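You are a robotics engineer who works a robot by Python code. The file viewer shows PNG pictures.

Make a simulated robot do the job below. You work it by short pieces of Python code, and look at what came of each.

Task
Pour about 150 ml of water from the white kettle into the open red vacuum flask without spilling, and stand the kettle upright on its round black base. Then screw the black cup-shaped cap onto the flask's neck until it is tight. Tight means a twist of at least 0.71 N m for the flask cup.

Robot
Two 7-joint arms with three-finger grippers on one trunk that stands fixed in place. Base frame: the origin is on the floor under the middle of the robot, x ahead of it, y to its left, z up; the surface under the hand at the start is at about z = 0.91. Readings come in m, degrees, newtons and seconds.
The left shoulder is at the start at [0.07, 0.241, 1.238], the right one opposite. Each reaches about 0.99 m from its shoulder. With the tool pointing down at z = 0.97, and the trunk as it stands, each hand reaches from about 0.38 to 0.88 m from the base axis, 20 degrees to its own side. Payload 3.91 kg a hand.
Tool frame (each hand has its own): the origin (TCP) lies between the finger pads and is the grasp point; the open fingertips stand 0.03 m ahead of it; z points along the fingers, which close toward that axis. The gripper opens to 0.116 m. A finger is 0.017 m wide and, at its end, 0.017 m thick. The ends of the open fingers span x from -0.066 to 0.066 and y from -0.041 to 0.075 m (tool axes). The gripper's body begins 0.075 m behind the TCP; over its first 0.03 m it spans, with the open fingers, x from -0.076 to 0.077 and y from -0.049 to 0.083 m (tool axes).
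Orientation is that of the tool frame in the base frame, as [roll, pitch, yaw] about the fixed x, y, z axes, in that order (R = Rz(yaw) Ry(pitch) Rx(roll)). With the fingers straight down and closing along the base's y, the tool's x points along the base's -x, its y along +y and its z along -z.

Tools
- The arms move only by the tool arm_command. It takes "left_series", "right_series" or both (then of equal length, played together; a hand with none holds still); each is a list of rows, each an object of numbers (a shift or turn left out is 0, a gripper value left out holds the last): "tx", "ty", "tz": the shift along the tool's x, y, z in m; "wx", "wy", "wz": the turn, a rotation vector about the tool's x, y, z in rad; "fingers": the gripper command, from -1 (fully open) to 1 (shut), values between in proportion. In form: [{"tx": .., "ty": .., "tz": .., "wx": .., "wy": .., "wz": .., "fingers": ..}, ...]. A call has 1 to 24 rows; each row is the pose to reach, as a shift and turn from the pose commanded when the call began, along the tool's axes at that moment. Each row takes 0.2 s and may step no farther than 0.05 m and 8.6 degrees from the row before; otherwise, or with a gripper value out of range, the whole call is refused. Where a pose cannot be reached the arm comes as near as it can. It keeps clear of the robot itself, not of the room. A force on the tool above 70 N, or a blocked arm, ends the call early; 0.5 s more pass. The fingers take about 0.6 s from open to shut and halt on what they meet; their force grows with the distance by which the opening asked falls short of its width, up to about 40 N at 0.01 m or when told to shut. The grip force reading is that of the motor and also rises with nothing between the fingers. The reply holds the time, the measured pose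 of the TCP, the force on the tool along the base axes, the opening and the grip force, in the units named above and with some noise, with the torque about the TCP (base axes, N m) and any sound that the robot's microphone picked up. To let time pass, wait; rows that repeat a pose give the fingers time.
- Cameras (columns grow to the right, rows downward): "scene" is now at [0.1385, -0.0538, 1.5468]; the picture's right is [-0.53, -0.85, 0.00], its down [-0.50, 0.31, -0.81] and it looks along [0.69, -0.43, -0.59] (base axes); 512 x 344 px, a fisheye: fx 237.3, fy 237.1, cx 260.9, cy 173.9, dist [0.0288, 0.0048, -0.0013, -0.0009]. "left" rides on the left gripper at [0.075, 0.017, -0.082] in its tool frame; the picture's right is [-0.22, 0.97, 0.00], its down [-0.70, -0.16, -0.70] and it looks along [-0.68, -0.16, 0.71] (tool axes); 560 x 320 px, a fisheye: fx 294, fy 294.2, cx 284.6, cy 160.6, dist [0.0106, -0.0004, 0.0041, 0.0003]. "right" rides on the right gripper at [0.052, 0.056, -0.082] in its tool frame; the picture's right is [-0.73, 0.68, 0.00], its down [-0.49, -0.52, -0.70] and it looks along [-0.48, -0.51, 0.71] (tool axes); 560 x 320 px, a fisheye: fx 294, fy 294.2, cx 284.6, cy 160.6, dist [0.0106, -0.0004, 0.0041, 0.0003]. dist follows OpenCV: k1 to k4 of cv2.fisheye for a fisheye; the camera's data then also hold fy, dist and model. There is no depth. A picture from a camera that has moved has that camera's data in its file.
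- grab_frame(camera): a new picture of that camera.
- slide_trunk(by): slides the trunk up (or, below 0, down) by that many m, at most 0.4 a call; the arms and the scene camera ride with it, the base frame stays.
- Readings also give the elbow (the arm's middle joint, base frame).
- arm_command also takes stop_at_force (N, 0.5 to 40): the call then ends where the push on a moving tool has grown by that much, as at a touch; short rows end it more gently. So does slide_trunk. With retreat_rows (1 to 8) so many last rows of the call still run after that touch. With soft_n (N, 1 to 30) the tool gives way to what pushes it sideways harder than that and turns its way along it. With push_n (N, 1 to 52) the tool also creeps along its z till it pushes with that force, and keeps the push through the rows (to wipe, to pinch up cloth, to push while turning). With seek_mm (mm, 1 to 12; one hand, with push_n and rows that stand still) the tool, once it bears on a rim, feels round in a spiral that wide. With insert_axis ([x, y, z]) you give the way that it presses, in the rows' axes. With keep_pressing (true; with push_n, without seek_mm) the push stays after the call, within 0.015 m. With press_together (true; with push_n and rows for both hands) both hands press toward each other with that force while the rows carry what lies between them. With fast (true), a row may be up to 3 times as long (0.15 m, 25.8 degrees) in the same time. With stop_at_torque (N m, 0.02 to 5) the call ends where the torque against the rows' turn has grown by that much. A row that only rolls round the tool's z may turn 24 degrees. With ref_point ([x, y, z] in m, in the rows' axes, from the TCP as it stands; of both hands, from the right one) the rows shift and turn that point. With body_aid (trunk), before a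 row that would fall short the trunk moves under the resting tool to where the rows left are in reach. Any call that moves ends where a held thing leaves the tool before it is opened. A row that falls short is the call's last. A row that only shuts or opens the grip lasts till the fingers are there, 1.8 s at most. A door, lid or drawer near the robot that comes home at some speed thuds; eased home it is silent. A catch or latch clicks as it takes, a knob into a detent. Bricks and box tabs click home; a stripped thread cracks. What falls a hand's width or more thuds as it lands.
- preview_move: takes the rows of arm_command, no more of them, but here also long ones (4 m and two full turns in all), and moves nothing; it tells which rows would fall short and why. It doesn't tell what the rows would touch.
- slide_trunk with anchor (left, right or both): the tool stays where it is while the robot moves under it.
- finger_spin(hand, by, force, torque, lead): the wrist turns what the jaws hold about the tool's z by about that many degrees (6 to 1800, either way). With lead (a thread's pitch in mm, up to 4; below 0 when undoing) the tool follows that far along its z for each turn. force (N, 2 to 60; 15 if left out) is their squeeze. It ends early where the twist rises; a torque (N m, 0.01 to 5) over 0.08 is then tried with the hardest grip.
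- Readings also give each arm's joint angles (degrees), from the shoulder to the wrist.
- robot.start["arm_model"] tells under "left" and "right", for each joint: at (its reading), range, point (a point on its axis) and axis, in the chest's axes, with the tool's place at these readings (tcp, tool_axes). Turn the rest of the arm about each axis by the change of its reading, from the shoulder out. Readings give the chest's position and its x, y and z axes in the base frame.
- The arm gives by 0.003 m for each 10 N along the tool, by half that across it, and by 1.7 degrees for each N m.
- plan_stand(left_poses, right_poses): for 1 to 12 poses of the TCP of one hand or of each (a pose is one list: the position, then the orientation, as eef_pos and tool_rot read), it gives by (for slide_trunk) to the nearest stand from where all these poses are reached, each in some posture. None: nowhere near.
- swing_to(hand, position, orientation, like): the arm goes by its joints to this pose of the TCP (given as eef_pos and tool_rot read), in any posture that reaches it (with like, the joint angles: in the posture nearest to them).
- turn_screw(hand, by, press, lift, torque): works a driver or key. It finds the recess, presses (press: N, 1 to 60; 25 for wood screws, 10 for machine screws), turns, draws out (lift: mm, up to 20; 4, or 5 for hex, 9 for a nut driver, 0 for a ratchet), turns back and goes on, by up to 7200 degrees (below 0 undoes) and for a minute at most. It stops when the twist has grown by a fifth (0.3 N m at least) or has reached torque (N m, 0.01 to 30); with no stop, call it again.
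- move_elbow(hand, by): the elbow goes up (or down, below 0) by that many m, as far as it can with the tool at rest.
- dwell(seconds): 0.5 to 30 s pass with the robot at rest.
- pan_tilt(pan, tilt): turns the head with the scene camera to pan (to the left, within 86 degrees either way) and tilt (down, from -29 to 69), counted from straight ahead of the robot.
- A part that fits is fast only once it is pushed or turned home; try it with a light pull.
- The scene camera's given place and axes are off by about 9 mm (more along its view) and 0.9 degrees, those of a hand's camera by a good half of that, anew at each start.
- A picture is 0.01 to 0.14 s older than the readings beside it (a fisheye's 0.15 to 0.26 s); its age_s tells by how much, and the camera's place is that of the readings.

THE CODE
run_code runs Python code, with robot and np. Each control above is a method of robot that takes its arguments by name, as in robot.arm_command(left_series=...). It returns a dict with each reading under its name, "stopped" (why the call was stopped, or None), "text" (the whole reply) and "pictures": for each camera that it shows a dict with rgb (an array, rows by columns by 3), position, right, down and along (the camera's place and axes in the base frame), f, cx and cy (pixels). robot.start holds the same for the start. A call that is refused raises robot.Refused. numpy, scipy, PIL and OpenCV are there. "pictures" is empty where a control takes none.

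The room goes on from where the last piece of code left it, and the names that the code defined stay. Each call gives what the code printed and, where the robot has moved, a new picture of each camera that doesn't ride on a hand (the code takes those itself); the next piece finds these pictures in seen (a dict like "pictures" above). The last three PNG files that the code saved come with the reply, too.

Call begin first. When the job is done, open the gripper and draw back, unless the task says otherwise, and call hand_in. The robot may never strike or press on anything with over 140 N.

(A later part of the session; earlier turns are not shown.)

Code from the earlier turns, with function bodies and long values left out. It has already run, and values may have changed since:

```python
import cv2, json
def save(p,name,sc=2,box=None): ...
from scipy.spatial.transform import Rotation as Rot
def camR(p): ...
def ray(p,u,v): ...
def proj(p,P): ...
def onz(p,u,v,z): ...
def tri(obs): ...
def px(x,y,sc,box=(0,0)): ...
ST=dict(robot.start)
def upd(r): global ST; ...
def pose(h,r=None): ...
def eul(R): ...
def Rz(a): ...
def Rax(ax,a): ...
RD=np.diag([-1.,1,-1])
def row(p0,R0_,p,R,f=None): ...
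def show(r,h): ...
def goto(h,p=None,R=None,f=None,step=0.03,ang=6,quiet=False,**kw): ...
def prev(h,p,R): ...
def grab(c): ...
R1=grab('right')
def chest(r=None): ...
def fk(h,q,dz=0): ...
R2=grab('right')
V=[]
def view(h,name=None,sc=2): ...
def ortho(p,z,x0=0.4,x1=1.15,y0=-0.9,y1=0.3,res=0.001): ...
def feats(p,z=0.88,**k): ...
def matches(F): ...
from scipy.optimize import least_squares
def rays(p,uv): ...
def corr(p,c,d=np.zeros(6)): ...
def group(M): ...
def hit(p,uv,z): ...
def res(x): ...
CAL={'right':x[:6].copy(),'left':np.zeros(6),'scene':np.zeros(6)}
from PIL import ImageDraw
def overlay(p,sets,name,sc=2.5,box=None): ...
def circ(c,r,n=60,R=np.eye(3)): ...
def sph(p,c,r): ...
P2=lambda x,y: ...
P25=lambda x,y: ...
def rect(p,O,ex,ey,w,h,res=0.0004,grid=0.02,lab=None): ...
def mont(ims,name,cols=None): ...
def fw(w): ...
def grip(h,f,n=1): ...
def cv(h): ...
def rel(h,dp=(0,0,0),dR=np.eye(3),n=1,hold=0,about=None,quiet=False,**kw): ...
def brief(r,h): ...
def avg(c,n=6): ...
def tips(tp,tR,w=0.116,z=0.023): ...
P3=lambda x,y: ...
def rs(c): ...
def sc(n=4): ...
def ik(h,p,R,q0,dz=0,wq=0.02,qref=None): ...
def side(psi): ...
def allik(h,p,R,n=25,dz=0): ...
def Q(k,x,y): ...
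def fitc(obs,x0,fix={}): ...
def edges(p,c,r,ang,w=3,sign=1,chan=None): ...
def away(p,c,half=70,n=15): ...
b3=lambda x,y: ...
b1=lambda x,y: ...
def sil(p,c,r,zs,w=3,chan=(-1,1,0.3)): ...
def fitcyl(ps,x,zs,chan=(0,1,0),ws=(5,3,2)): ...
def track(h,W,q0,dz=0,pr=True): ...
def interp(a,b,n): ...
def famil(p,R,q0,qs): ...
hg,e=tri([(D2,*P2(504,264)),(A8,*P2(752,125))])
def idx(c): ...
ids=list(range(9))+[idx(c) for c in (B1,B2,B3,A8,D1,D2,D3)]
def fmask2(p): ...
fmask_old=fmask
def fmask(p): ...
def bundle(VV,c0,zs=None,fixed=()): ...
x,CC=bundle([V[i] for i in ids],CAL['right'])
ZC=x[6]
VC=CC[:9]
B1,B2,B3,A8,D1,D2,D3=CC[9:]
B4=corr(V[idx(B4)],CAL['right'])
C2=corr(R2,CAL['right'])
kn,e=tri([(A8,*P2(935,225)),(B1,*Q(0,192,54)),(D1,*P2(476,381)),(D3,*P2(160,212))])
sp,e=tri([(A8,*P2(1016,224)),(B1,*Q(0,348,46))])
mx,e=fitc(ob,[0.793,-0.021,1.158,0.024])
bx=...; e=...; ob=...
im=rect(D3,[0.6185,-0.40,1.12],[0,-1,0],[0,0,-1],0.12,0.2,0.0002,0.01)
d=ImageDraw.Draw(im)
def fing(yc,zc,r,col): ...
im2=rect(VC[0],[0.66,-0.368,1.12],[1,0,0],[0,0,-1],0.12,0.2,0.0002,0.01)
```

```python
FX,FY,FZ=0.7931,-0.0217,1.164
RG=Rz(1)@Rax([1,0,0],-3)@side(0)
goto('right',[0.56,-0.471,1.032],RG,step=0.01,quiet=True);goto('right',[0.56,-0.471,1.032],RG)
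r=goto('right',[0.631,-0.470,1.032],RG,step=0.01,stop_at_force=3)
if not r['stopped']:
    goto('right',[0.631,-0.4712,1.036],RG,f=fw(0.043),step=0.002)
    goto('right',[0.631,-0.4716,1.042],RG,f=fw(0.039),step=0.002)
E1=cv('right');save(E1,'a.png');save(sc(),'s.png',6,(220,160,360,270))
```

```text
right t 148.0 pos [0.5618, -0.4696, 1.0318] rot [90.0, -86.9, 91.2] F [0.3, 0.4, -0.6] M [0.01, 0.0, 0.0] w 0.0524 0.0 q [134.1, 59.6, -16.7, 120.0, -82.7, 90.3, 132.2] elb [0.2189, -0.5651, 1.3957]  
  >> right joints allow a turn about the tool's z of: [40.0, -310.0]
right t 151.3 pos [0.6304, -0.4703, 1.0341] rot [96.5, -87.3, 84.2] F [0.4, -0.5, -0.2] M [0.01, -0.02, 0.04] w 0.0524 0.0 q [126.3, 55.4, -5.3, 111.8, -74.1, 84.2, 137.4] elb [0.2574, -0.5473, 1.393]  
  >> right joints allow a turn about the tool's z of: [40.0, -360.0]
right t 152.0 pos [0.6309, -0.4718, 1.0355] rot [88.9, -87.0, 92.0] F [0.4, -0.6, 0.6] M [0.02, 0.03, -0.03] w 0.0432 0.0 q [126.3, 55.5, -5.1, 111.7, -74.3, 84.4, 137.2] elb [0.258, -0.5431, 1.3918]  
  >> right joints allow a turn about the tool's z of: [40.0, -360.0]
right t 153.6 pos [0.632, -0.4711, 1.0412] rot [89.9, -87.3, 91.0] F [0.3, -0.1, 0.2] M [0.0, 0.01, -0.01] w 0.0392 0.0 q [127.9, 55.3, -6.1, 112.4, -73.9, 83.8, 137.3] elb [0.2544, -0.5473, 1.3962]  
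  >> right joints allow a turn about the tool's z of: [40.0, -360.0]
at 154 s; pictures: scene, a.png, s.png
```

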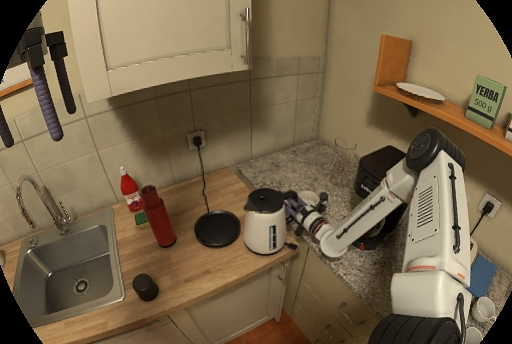

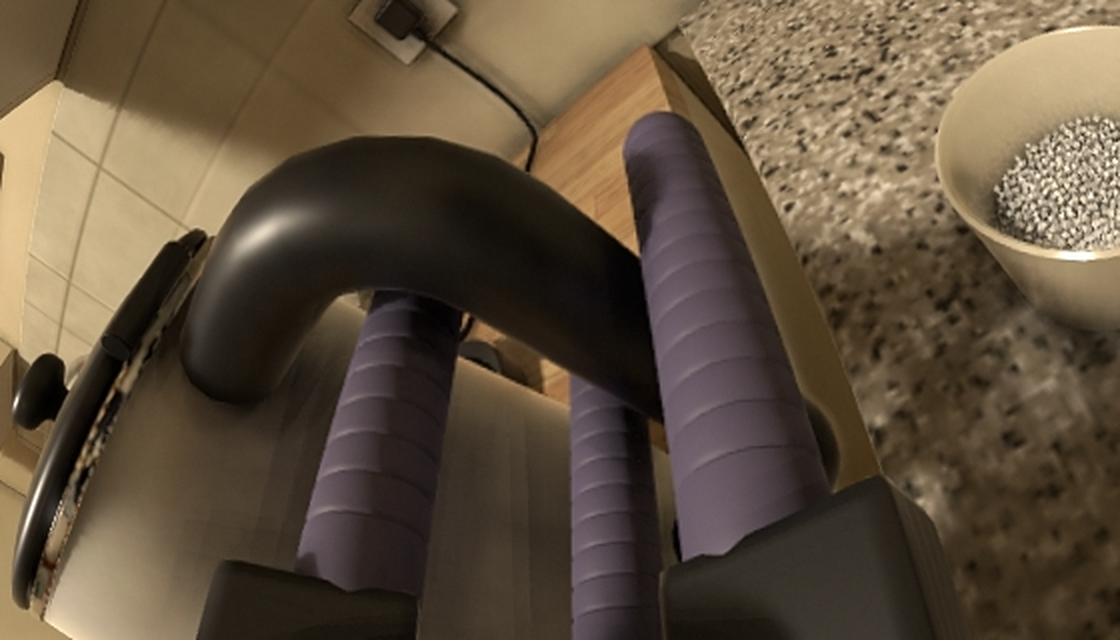

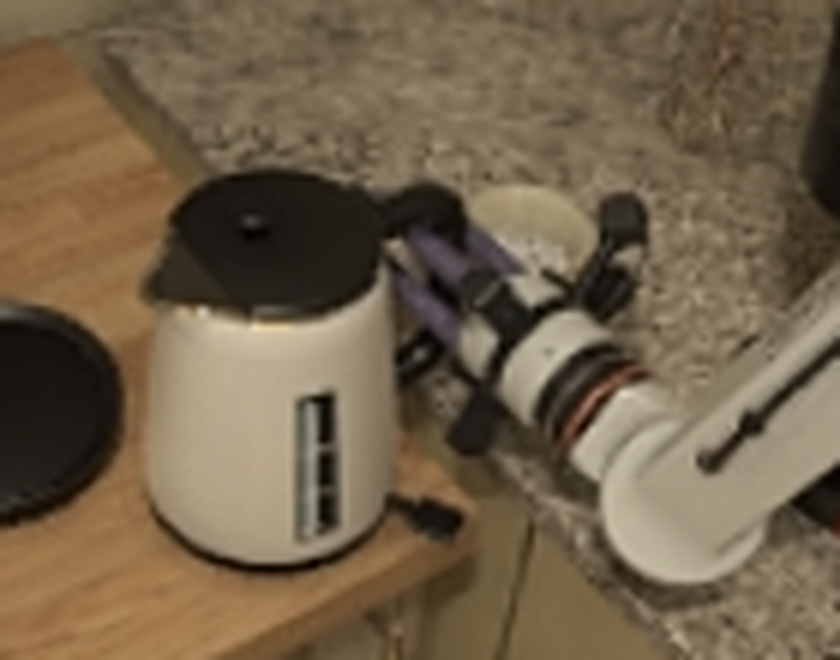

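```python
LV=[]
def lview():
    p=view('left');p['w']=ST['left_grip_width'];LV.append(p);return p
goto('left',[0.58,0.08,1.32],RD);lview()
goto('left',[0.62,0.03,1.26],Rz(-35)@RD);lview()
goto('left',[0.66,0.12,1.22],Rz(-70)@RD);lview()
goto('left',[0.58,0.10,1.17],Rz(15)@RD);lview()
mont([overlay(p,[],None,1.4) for p in LV],'a.png',2)
```

```text
left t 156.7 pos [0.5816, 0.0801, 1.318] rot [179.9, 0.0, 180.0] F [-0.3, 0.0, -0.7] M [-0.01, 0.0, 0.03] w 0.116 0.1 q [150.6, 15.6, 41.1, 89.8, -3.1, -92.8, 68.0] elb [0.2679, 0.3199, 1.5986]  
  >> left joints allow a turn about the tool's z of: [310.0, -140.0]
left t 158.9 pos [0.6185, 0.0287, 1.2604] rot [180.0, 0.0, 145.0] F [-0.2, -0.4, -0.4] M [-0.07, -0.01, 0.01] w 0.116 0.0 q [136.3, 13.8, 51.5, 83.1, -13.9, -92.8, 40.7] elb [0.3362, 0.3031, 1.5508]  
  >> left joints allow a turn about the tool's z of: [270.0, -160.0]
left t 161.1 pos [0.6599, 0.1219, 1.2218] rot [-179.6, 0.0, 110.0] F [-0.5, 0.8, -0.1] M [0.03, -0.01, 0.0] w 0.116 0.0 q [126.7, 25.4, 56.7, 82.1, -25.0, -97.7, 3.9] elb [0.3566, 0.3758, 1.4882]  
  >> left joints allow a turn about the tool's z of: [220.0, -210.0]
left t 165.1 pos [0.5792, 0.1005, 1.1695] rot [-179.8, 0.5, -165.1] F [0.7, 0.3, 1.0] M [-0.05, 0.02, -0.01] w 0.116 0.1 q [143.1, 17.2, 35.8, 101.6, -19.8, -70.1, 78.8] elb [0.3097, 0.3325, 1.5701]  
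  >> left joints allow a turn about the tool's z of: [320.0, -130.0]
at 166 s; pictures: scene, a.png
```

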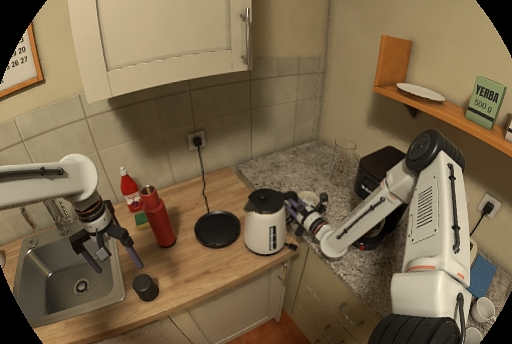

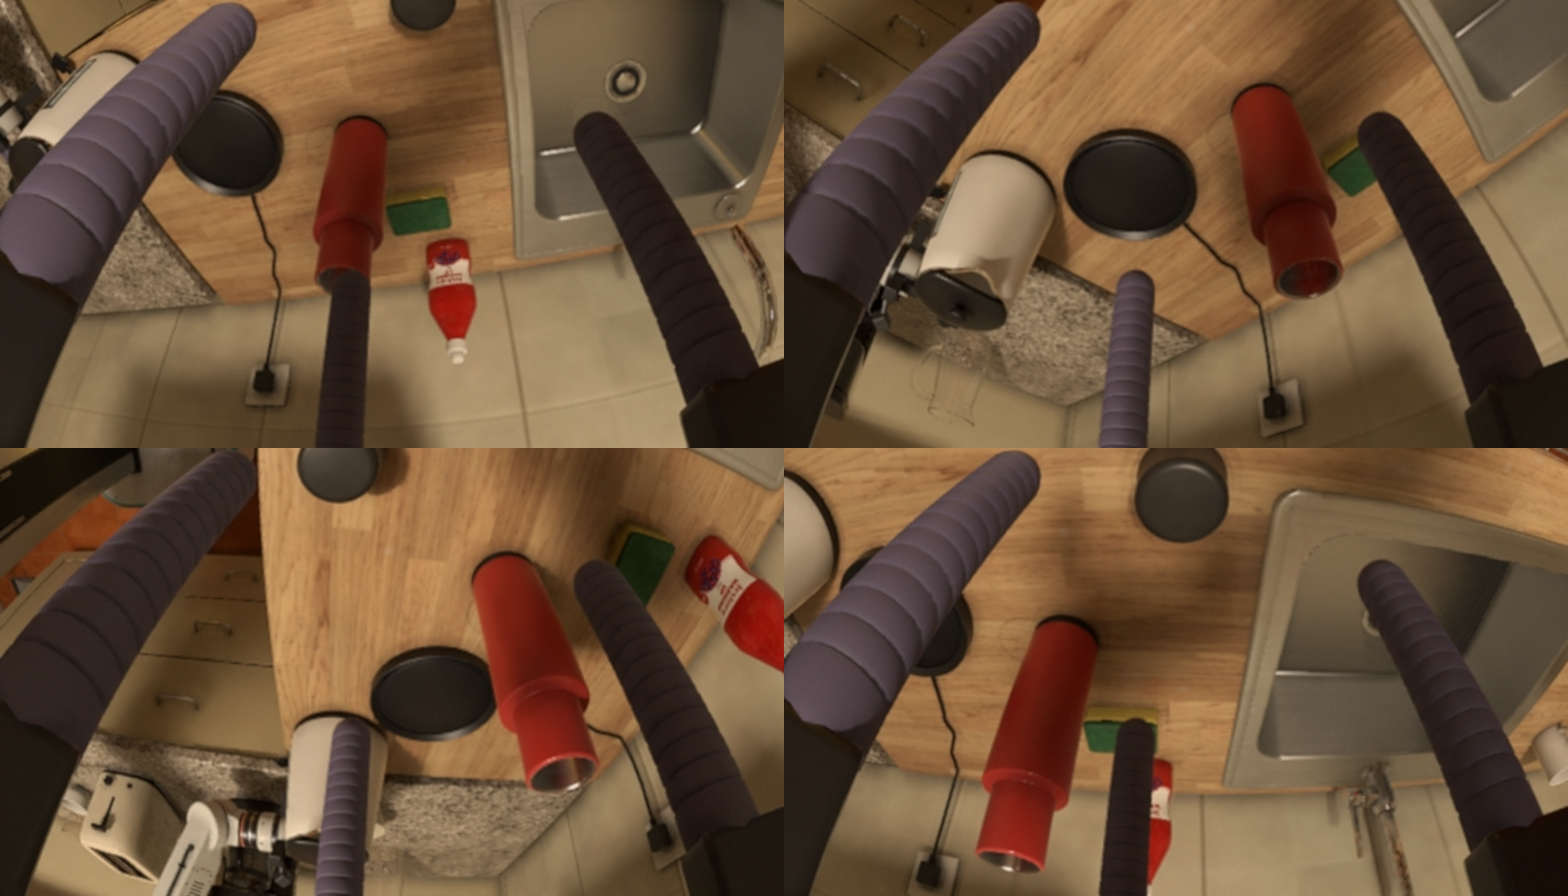

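```python
def tilt(psi,dep): return Rz(psi)@Rax([0,1,0],dep)@side(0)
a=pose('left');b=([0.70,0.12,1.225],tilt(-58,22))
track('left',interp(a,b,4),ST['left_joint angles'])
for p,R in interp(a,b,2): r=goto('left',p,R); lview()
xl,CL=bundle([B1,B2,B3,VC[1],VC[2],VC[7],VC[8],A8]+LV,np.zeros(6),zs=ZC,fixed=range(8))
CAL['left']=xl[:6].copy()
print(xl[7:].reshape(-1,6)*[57.3,57.3,57.3,1000,1000,1000])
print('neck',fitcyl(CL[8:],[0.793,-0.021,0.027],np.linspace(1.12,1.15,6)))
overlay(CL[-1],[circ([FX,FY,FZ],0.024),circ(bx[:3],bx[3])],'a.png');
```

```text
[0.609 0.105 1.184] [138.  26.  36.  95.  -7. -68.  85.] elb [0.32 0.38 1.53] err 0.0
[0.639 0.11  1.197] [135.  34.  36.  94.   3. -59.  92.] elb [0.31 0.43 1.5 ] err 0.0
[0.67  0.115 1.211] [133.  42.  37.  97.  10. -43.  96.] elb [0.3  0.47 1.47] err 0.0
[0.7   0.12  1.225] [128.  50.  42. 103.  17. -20.  97.] elb [0.29 0.51 1.44] err 0.0
left t 168.7 pos [0.638, 0.1101, 1.1966] rot [-159.3, -32.0, -123.2] F [-0.2, 0.6, 0.6] M [-0.01, 0.0, 0.0] w 0.116 0.1 q [136.5, 33.8, 34.7, 94.4, 3.7, -58.9, 91.2] elb [0.3084, 0.4298, 1.5082]  
  >> left joints allow a turn about the tool's z of: [320.0, -110.0]
left t 172.4 pos [0.7028, 0.1201, 1.2257] rot [-179.7, -68.2, -57.7] F [0.2, -0.6, 0.7] M [-0.01, -0.01, 0.01] w 0.116 0.0 q [129.3, 49.9, 41.2, 104.3, 19.1, -18.8, 94.5] elb [0.2799, 0.5092, 1.4381]  
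  >> left joints allow a turn about the tool's z of: [340.0, -110.0]
matches per view [93, 151, 211, 78, 35, 222, 38, 108, 455, 460, 490, 265, 413, 495]
[-0.5279 -0.1956 -0.0194] [ 0.0027 -0.0011 -0.0064  0.9097] 0.4848535530307839 [0.0009 0.0009 0.0009 0.0003 0.0004 0.0003 0.0001]
[[ 0.1288 -0.0252 -0.0112 -1.293   0.743  -0.3453]
 [ 0.0266  0.0951  0.0421 -0.8176  0.4231 -0.0135]
 [ 0.0982  0.1626 -0.029  -1.9421  1.0512  0.3749]
 [ 0.1026  0.1249  0.041   0.1771  1.1569 -1.1739]
 [ 0.1616 -0.0382  0.0538  0.1319  2.4415 -0.5158]
 [ 0.2032 -0.0074  0.1099  0.5143  1.0884 -1.0271]]
neck (array([ 0.7938, -0.0225,  0.0269]), 0.31, 55)
at 173 s; pictures: scene, a.png
```

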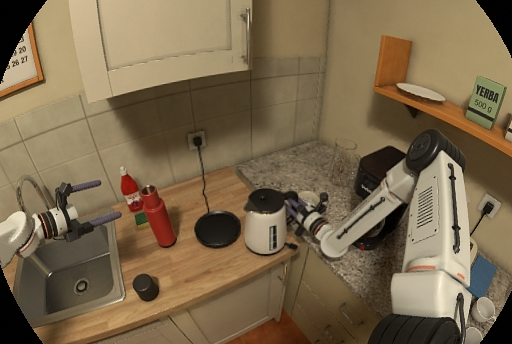

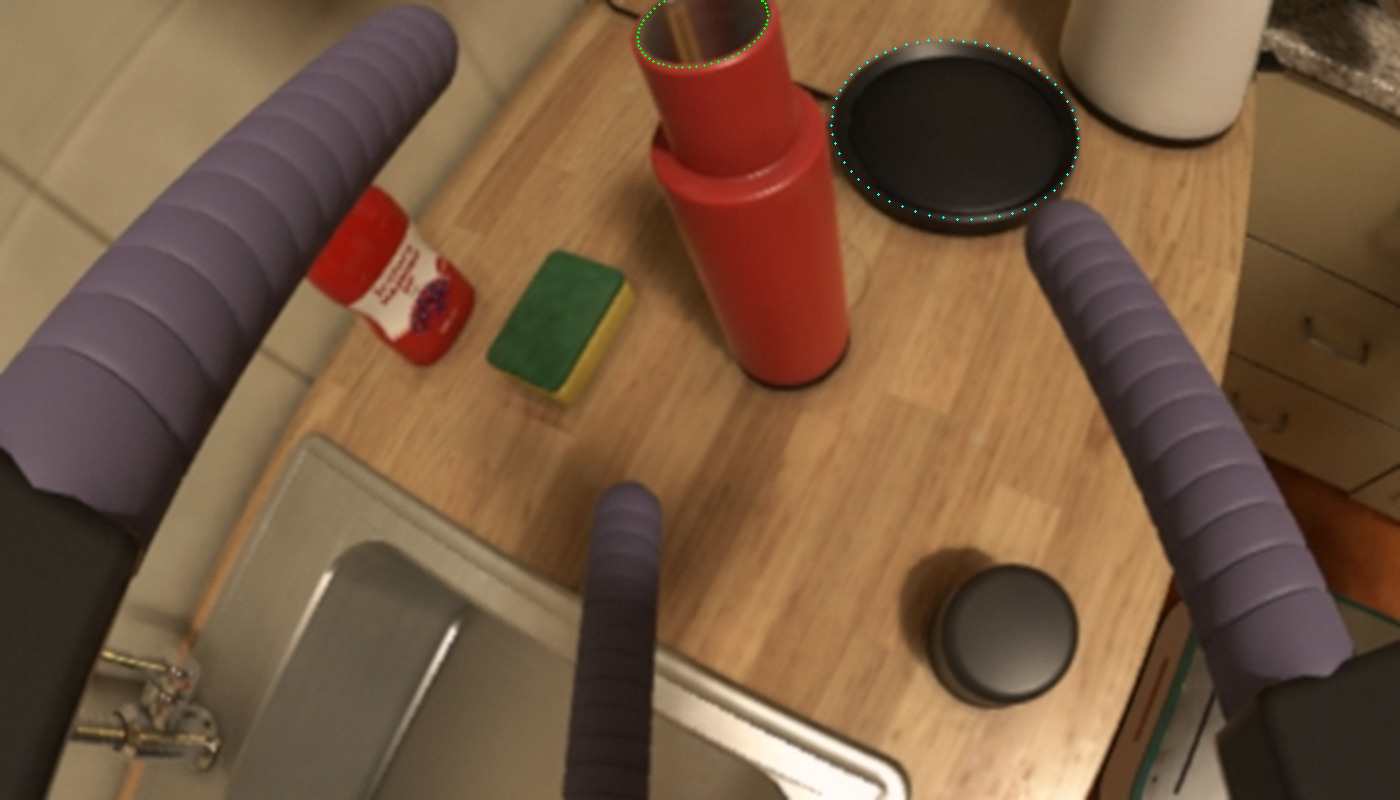

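```python
Rl=tilt(-58,0);pl=np.array([0.675,0.175,1.31])-Rl@[0.075,0.017,-0.082];print(pl)
goto('left',pl,Rl,ang=3)
def weigh(t=8,h='right'):
    r=upd(robot.dwell(seconds=t));return np.array(r[h+'_mean force'])
print('zero',weigh(10))
grip('right',1)
print(weigh(2));brief(ST,'right')
TG=pose('right')
E2=cv('right');save(E2,'b.png')
overlay(cv('left'),[circ([FX,FY,FZ],0.024),circ(bx[:3],bx[3])],'a.png');
```

```text
[0.7329 0.1145 1.235 ]
left t 175.0 pos [0.7327, 0.1131, 1.2356] rot [-173.9, -89.7, -64.4] F [-0.4, -0.1, 0.6] M [-0.01, -0.01, 0.01] w 0.116 0.1 q [92.8, 57.1, 78.6, 98.5, 32.9, -22.2, 66.9] elb [0.3014, 0.5332, 1.3024]  
  >> left joints allow a turn about the tool's z of: [310.0, -120.0]
zero [-0.02 -0.04 -0.01]
right t 186.3 pos [0.6304, -0.4703, 1.0409] rot [91.4, -86.8, 89.9] F [-1.4, -1.7, -0.2] M [-0.22, 0.03, 0.06] w 0.0355 39.9 q [127.8, 55.4, -6.4, 112.1, -74.7, 83.7, 137.7] elb [0.254, -0.5479, 1.3983]  
  >> right joints allow a turn about the tool's z of: [40.0, -360.0]
[-0.28 -0.27 -0.73]
right t 188.3 [0.6321, -0.4708, 1.0406] [89.7, -86.6, 91.6] F [-0.28, -0.27, -0.73] M [-0.33, 0.09, -0.02] w 0.0355 40.1
at 189 s; pictures: scene, b.png, a.png
```

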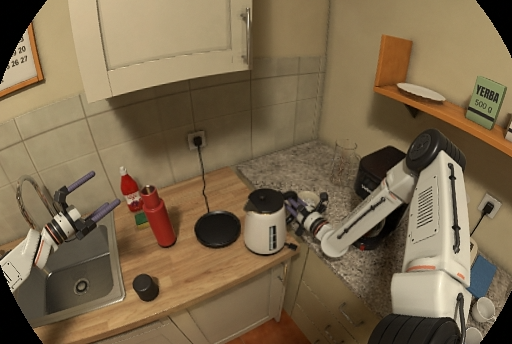

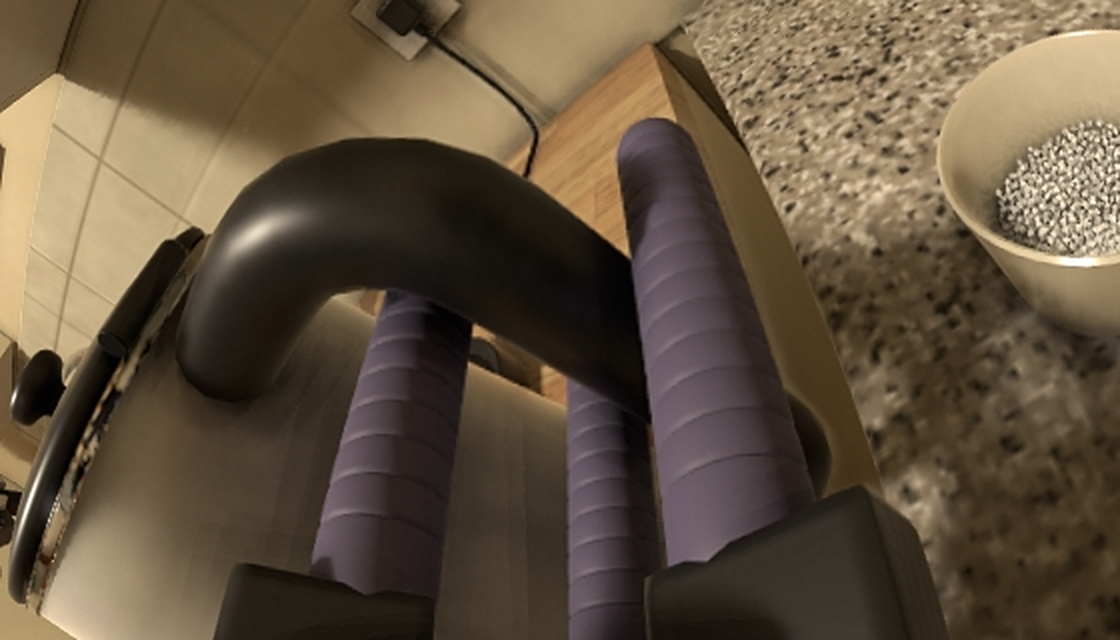

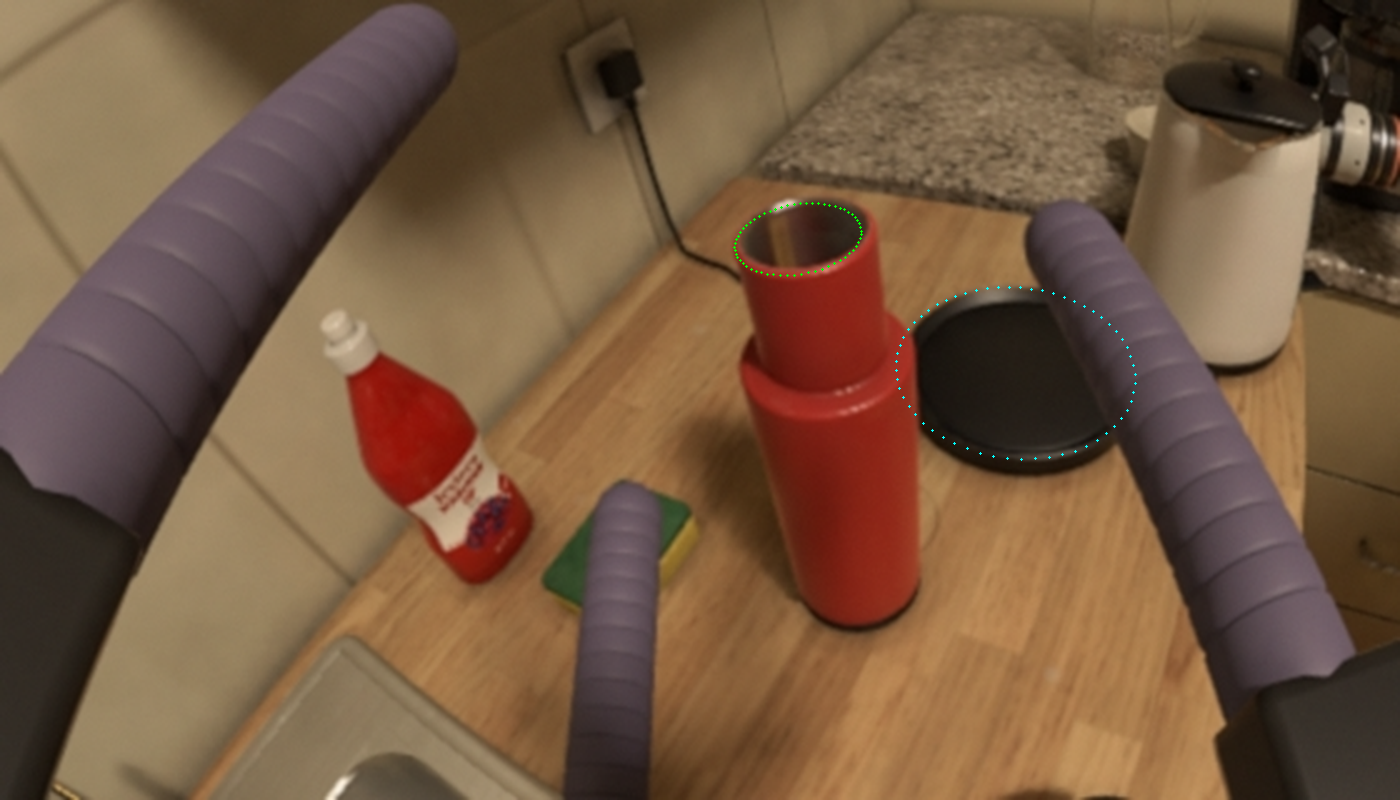

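```python
for i in range(4):
    r=rel('right',[0,0,0.003],Rax([1,0,0],0.7),n=3,hold=4)
    if r['stopped']: break
E3=cv('right')
print(weigh(5));brief(ST,'right')
E4=cv('right')
mont([overlay(p,[],None,1.4) for p in (E2,E3,E4,cv('left'))],'a.png',2)
```

```text
right t 190.8 [0.6309, -0.4708, 1.0413] [88.3, -86.3, 93.0] F [-0.02, 0.45, -5.07] M [-0.82, -0.03, 0.03] w 0.0354 40.0 
right t 192.3 [0.6324, -0.4708, 1.0446] [87.6, -86.1, 93.7] F [0.3, -0.01, -13.72] M [-1.35, -0.19, 0.01] w 0.0354 39.5 
right t 193.8 [0.6316, -0.4715, 1.0476] [87.3, -86.6, 94.0] F [0.07, 0.06, -13.98] M [-1.4, -0.17, 0.01] w 0.0354 39.6 
right t 196.4 [0.6305, -0.4723, 1.052] [102.0, -89.7, 79.2] F [-0.02, 0.12, -13.65] M [-1.43, -0.12, -0.03] w 0.0354 40.0 
[ -0.02  -0.03 -13.83]
right t 201.9 [0.6305, -0.4724, 1.0521] [105.2, -89.7, 76.2] F [-0.02, -0.03, -13.83] M [-1.42, -0.19, 0.02] w 0.0354 39.6
at 203 s; pictures: scene, a.png
```

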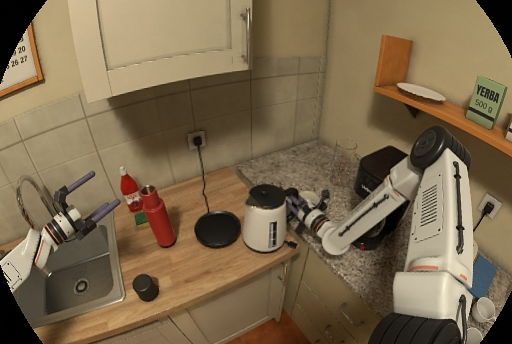

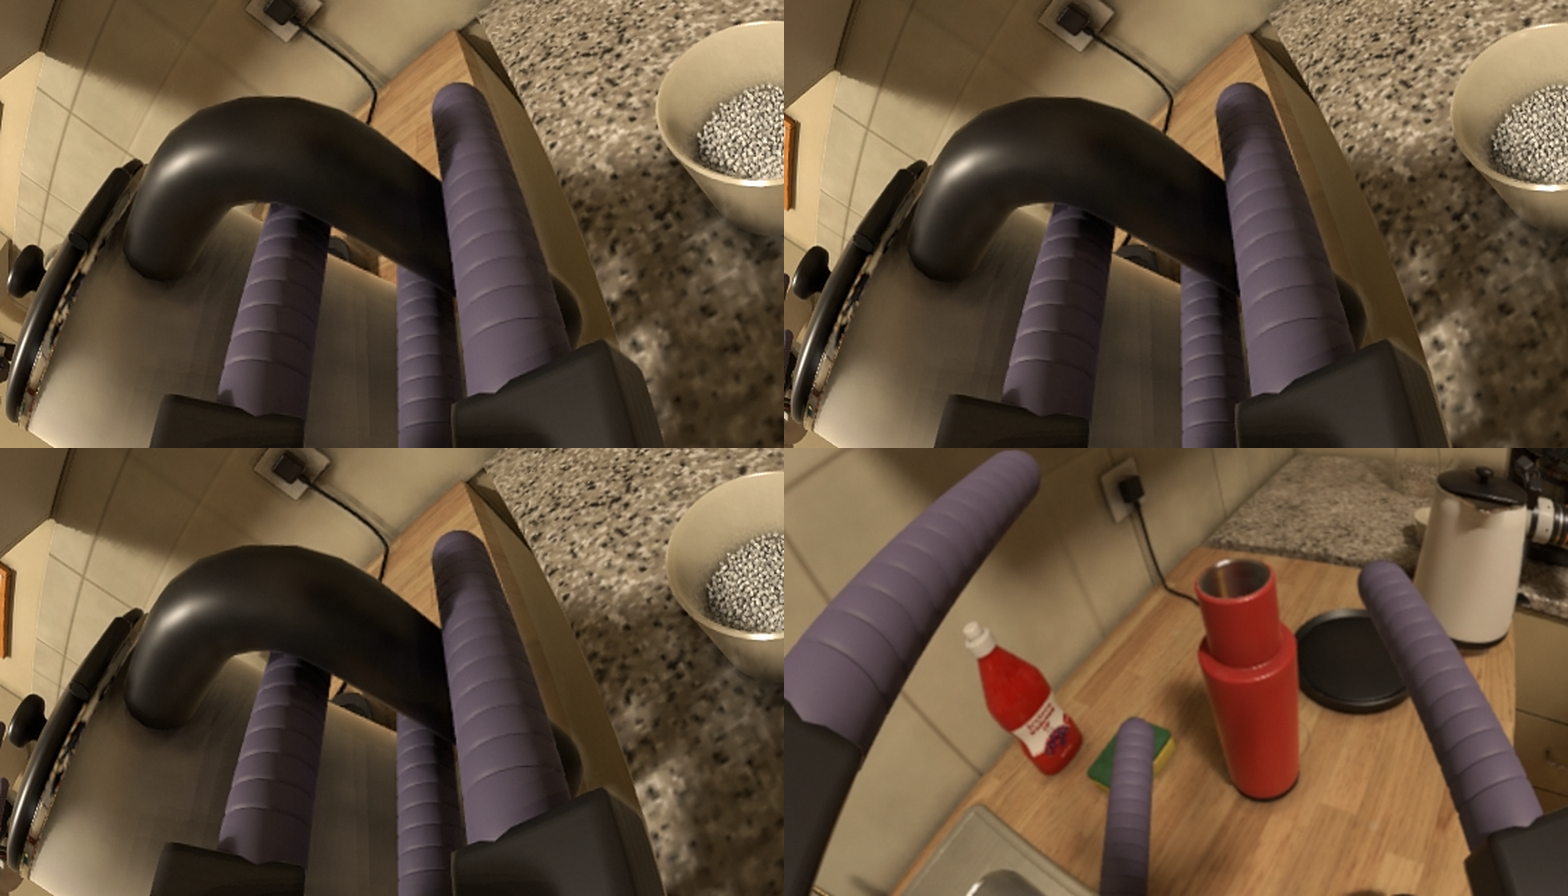

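```python
def RKof(th,psi=90): return Rz(psi)@Rax([0,1,0],th)
RK0=RKof(0,91);O0=np.array([0.618,-0.3555,ZC])
LIPK=np.array([0.0815,0,0.198])
RtK=TG[1].T@RK0;OtK=TG[1].T@(O0-TG[0])
def kpose():
    p,R=pose('right');return p+R@OtK,R@RtK
def kstate():
    O,RK=kpose();th=np.degrees(np.arctan2(-RK[2,0],RK[2,2]));return O+RK@LIPK,th,np.degrees(np.arcsin(RK[2,1])),np.degrees(np.arctan2(-RK[0,1],RK[1,1]))
def tool_for(lip,RK):
    R=RK@RtK.T;return np.array(lip)-RK@LIPK-R@OtK,R
def kmove(lip,th,psi=90,n=20,hold=0,smooth=True,quiet=False,**kw):
    O,RKa=kpose();la=O+RKa@LIPK;RKb=RKof(th,psi);w=Rot.from_matrix(RKa.T@RKb).as_rotvec()
    def W(i):
        t=i/n; t=(1-np.cos(np.pi*t))/2 if smooth else t
        return tool_for(la+(np.array(lip)-la)*t,RKa@Rot.from_rotvec(w*t).as_matrix())
    rows=[row(*W(0),*W(i)) for i in range(1,n+1)];rows+=[rows[-1]]*hold
    r=upd(robot.arm_command(right_series=rows,**kw))
    if not quiet or r['stopped']:
        l,t,ro,ps=kstate();print('lip',l,'th %.2f roll %.2f psi %.1f'%(t,ro,ps),end=' | ');brief(r,'right')
    return r
def kmodel():
    O,RK=kpose();T=lambda P:np.array(P)@RK.T+O
    return [T(circ([0,0,0.194],0.061,40)),T(circ([0,0,0.002],0.076,40)),T([LIPK,[0.013,0,0.223]])]
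print(kstate())
l=kstate()[0]
kmove(l+[0.01,0.01,0.09],0,91,n=18)
kmove([FX,-0.11,1.215],0,n=24);show(ST,'right')
print(weigh(4))
Lc=cv('left');S=sc()
overlay(Lc,kmodel()+[circ([FX,FY,FZ],0.024)],'a.png');overlay(S,kmodel()+[circ([FX,FY,FZ],0.024)],'s.png',6,(120,120,290,260));
```

```text
(array([ 0.615 , -0.2796,  1.1297]), np.float64(-3.10990213765168), np.float64(0.11272757272579942), np.float64(91.10068080543819))
lip [ 0.6262 -0.2677  1.2217] th -0.20 roll -0.01 psi 90.6 | right t 206.7 [0.6404, -0.4644, 1.154] [89.5, -86.8, 91.4] F [-0.4, 0.5, -12.5] M [-1.37, -0.18, -0.03] w 0.0354 39.7 
lip [ 0.7917 -0.1113  1.2139] th 0.10 roll 0.05 psi 90.3 | right t 212.5 [0.8048, -0.3084, 1.1473] [90.5, -86.5, 90.1] F [-0.6, 0.2, -14.9] M [-1.35, -0.13, 0.04] w 0.0354 39.3 
right t 212.5 pos [0.8048, -0.3084, 1.1473] rot [90.5, -86.5, 90.1] F [-0.6, 0.2, -14.9] M [-1.35, -0.13, 0.04] w 0.0354 39.3 q [125.4, 28.9, 13.2, 102.3, -37.4, 71.7, 137.0] elb [0.357, -0.413, 1.4594]  
  >> right joints allow a turn about the tool's z of: [120.0, -140.0]
[ -0.09   0.11 -13.73]
at 217 s; pictures: scene, a.png, s.png
```

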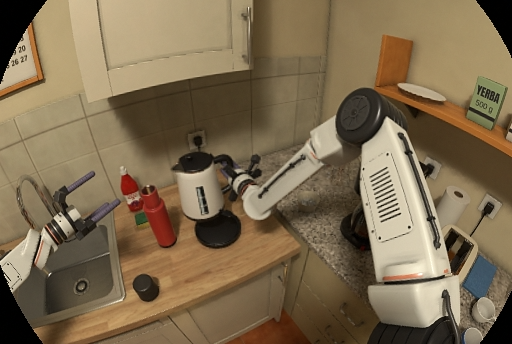

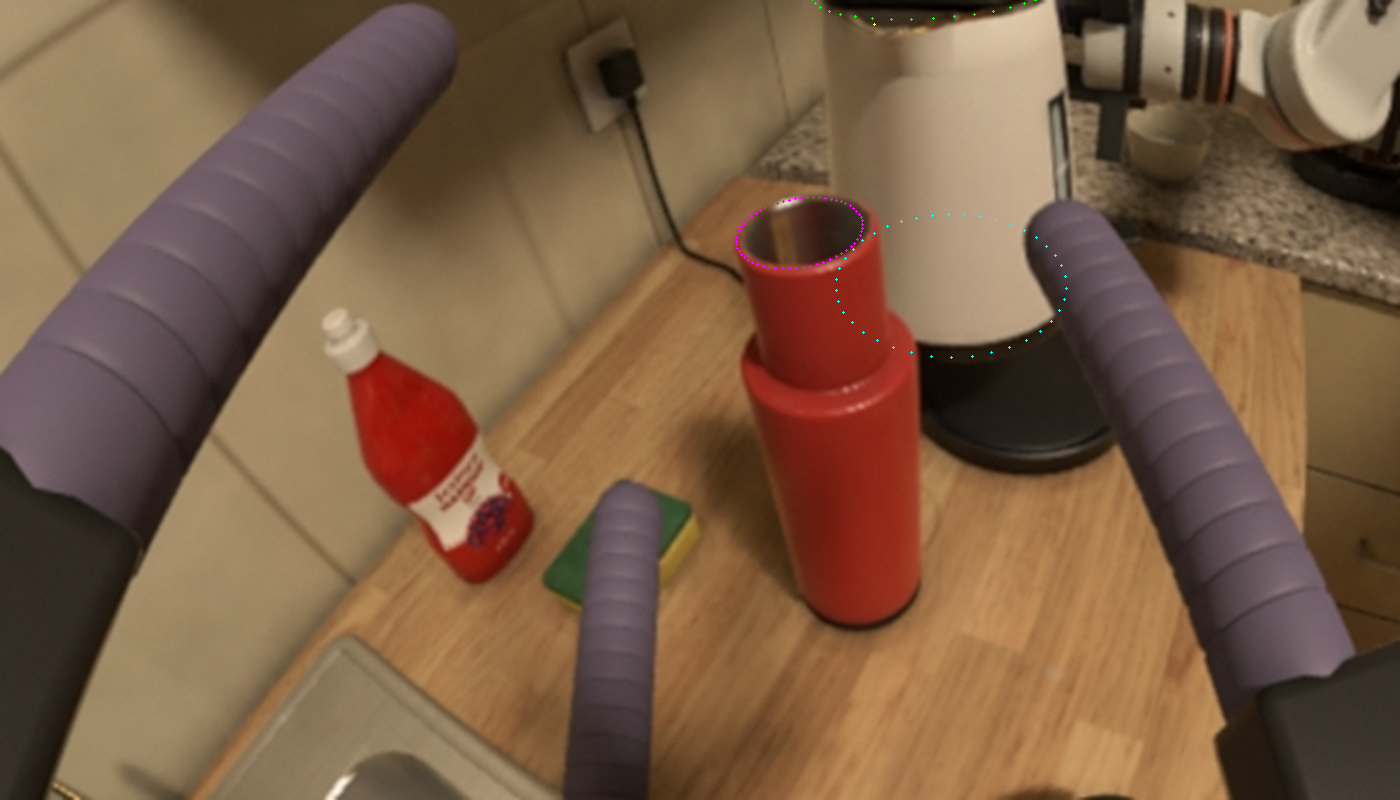

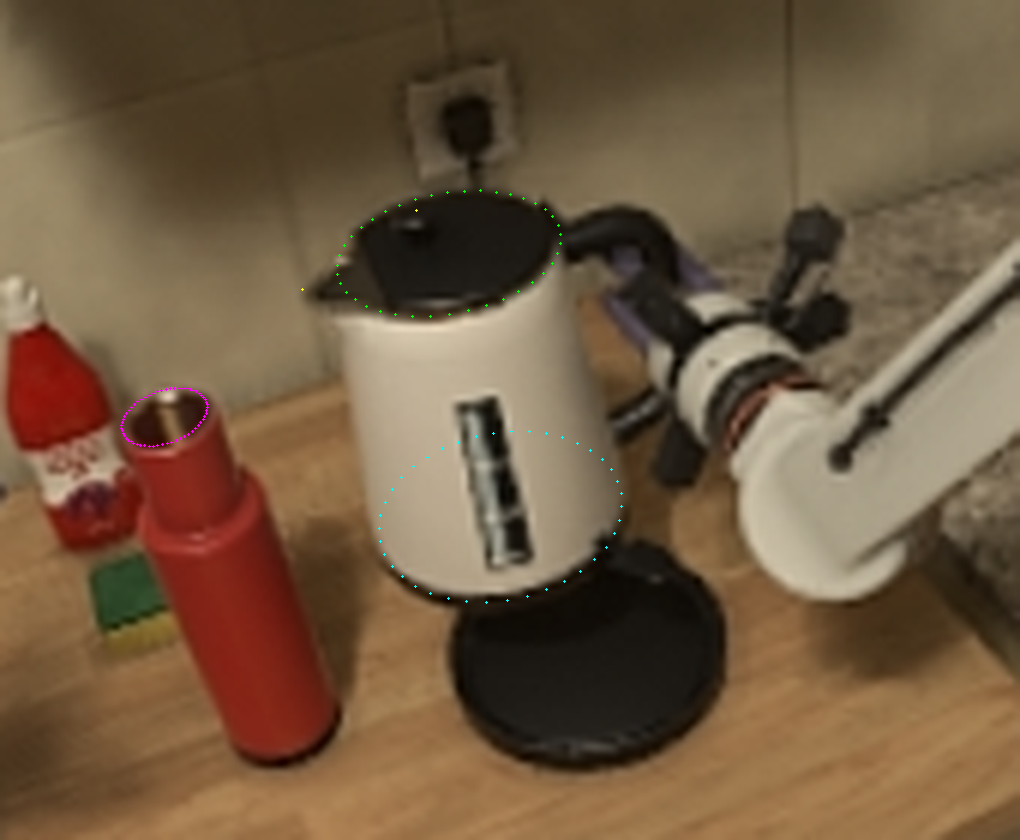

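```python
g=np.mgrid[-0.08:0.08:0.002,-0.08:0.08:0.002,0.015:0.196:0.002].reshape(3,-1)
ins=np.hypot(g[0],g[1])<0.075-(g[2]-0.015)/0.18*0.017;g=g[:,ins]
def vol(th):
    t=np.radians(th);return ((-(g[0]-0.079)*np.sin(t)+(g[2]-0.197)*np.cos(t))<0).sum()*8e-3
print({t:int(vol(t)) for t in range(0,100,5)})
kmove([FX,-0.07,1.205],20,n=20)
kmove([FX,FY-0.012,FZ+0.025],35,n=20)
print(weigh(4));brief(ST,'right');print(kstate())
def pics(sets=True):
    global Lc,S
    Lc=corr(avg('left',3),CAL['left']);S=sc();m=[kmodel()[2],circ([FX,FY,FZ],0.024,24)] if sets else []
    mont([overlay(Lc,m,None,5,(250,0,410,150)),overlay(S,m,None,7.5,(110,120,210,220))],'a.png')
pics()
```

```text
{0: 2543, 5: 2480, 10: 2403, 15: 2321, 20: 2232, 25: 2135, 30: 2026, 35: 1900, 40: 1751, 45: 1570, 50: 1341, 55: 1075, 60: 817, 65: 589, 70: 389, 75: 224, 80: 97, 85: 18, 90: 0, 95: 0}
lip [ 0.7932 -0.0688  1.2048] th 20.10 roll -0.25 psi 90.0 | right t 221.4 [0.8054, -0.2768, 1.2097] [89.6, -66.5, 90.7] F [0.0, -0.6, -14.0] M [-0.98, -0.17, 0.02] w 0.0354 39.7 
lip [ 0.7934 -0.0351  1.189 ] th 34.90 roll 0.03 psi 89.7 | right t 226.4 [0.8044, -0.2351, 1.2468] [90.3, -51.7, 89.7] F [0.3, -0.6, -13.5] M [-0.67, -0.16, 0.0] w 0.0354 39.5 
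[  0.08   0.04 -13.7 ]
right t 230.4 [0.8045, -0.2349, 1.2468] [90.3, -51.7, 89.7] F [0.08, 0.04, -13.7] M [-0.66, -0.17, 0.0] w 0.0354 39.9 
(array([ 0.7935, -0.0349,  1.189 ]), np.float64(34.90019160831764), np.float64(0.028579337952937284), np.float64(89.67877503616032))
at 230 s; pictures: scene, a.png
```

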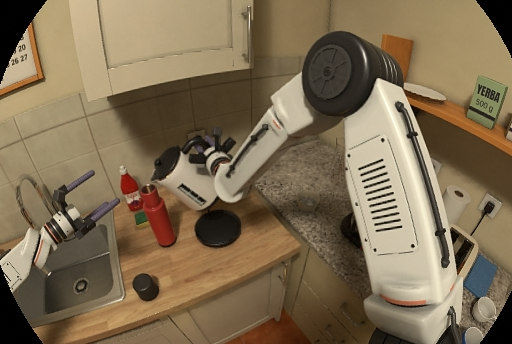

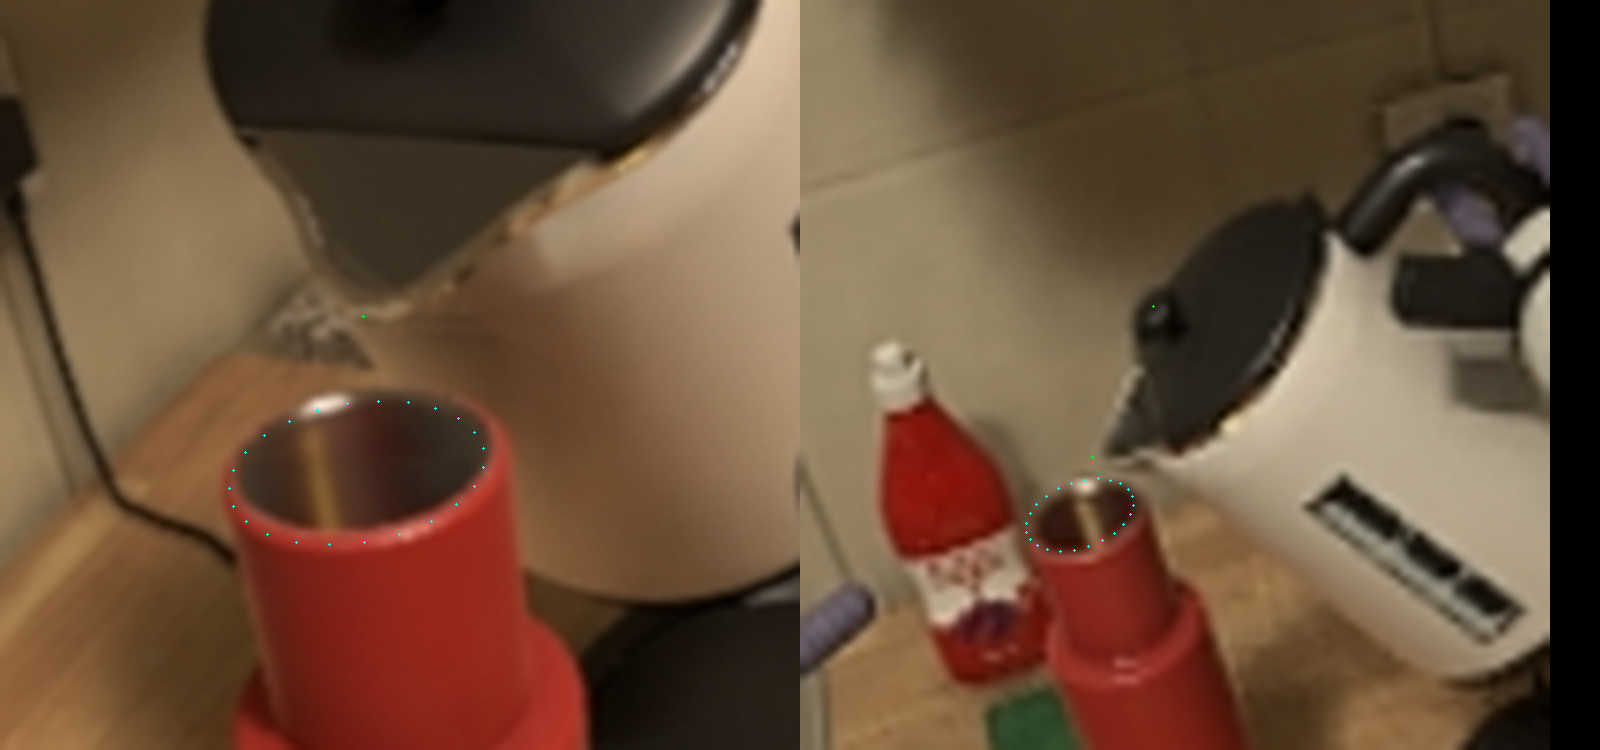

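```python
LP=np.array([FX,FY-0.007,FZ+0.014])
kmove(LP+[0,0,0.002],48,n=22)
ws=[weigh(8) for _ in range(3)];print(ws,np.mean(ws,0));brief(ST,'right');print(kstate())
pics()
```

```text
lip [ 0.7932 -0.0277  1.1816] th 48.00 roll -0.06 psi 90.2 | right t 235.1 [0.8059, -0.2093, 1.2832] [90.2, -38.6, 90.3] F [0.0, 0.5, -13.4] M [-0.36, -0.18, 0.02] w 0.0354 39.7 
[array([ -0.03,   0.  , -13.78]), array([ -0.01,   0.06, -13.73]), array([  0.03,  -0.11, -13.79])] [ -0.0033  -0.0167 -13.7667]
right t 259.1 [0.8059, -0.2093, 1.2832] [90.2, -38.6, 90.3] F [0.03, -0.11, -13.79] M [-0.36, -0.18, 0.02] w 0.0354 39.9 
(array([ 0.7932, -0.0277,  1.1816]), np.float64(48.00011218805542), np.float64(-0.05512708016566582), np.float64(90.21046185946766))
at 259 s; pictures: scene, a.png
```

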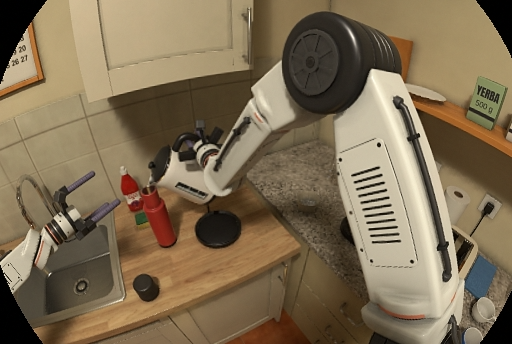

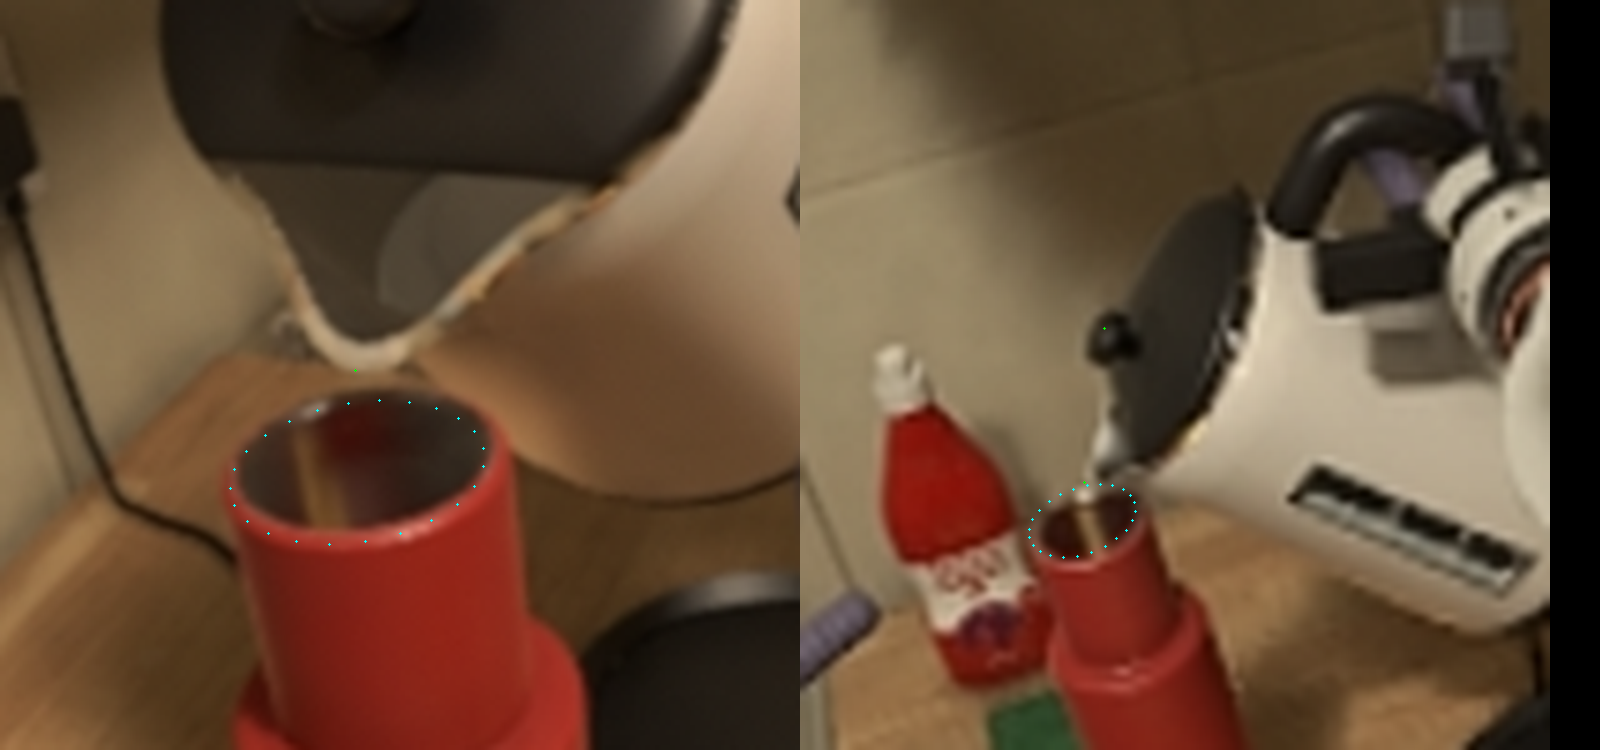

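```python
W0=13.765
LP=np.array([FX,FY-0.007,FZ+0.012])
ims=[]
for th in (50,52,54,56,58,60):
    r=kmove(LP,th,n=6,quiet=True)
    w=weigh(2.5);l,t,ro,ps=kstate();print(l,'th %.2f roll %.2f'%(t,ro),'out %.0f ml'%((W0+w[2])/0.00981),w,ST['right_moment'],ST['right_elbow'])
    ims.append(overlay(grab('left'),[],None,4,(260,0,390,130)))
    if r['stopped'] or W0+w[2]>0.25: break
mont(ims,'a.png',3)
```

```text
[ 0.7925 -0.0282  1.1753] th 49.90 roll 0.18 out -14 ml [ -0.04  -0.16 -13.9 ] [-0.27, -0.14, 0.01] [0.3097, -0.248, 1.5787]
[ 0.7921 -0.0298  1.1759] th 52.20 roll -0.06 out -17 ml [ -0.01  -0.05 -13.93] [-0.19, -0.14, 0.0] [0.313, -0.2459, 1.5791]
[ 0.7947 -0.027   1.1751] th 54.10 roll 0.02 out 1 ml [ -0.08   0.02 -13.76] [-0.18, -0.14, 0.01] [0.3068, -0.2352, 1.5826]
[ 0.7938 -0.0288  1.1761] th 55.80 roll -0.15 out -9 ml [ -0.02   0.06 -13.85] [-0.11, -0.17, 0.0] [0.3007, -0.2333, 1.5836]
[ 0.7919 -0.0286  1.1759] th 57.70 roll 0.11 out 26 ml [  0.1   -0.21 -13.51] [-0.03, -0.17, -0.01] [0.299, -0.2241, 1.5899]
at 279 s; pictures: scene, a.png
```

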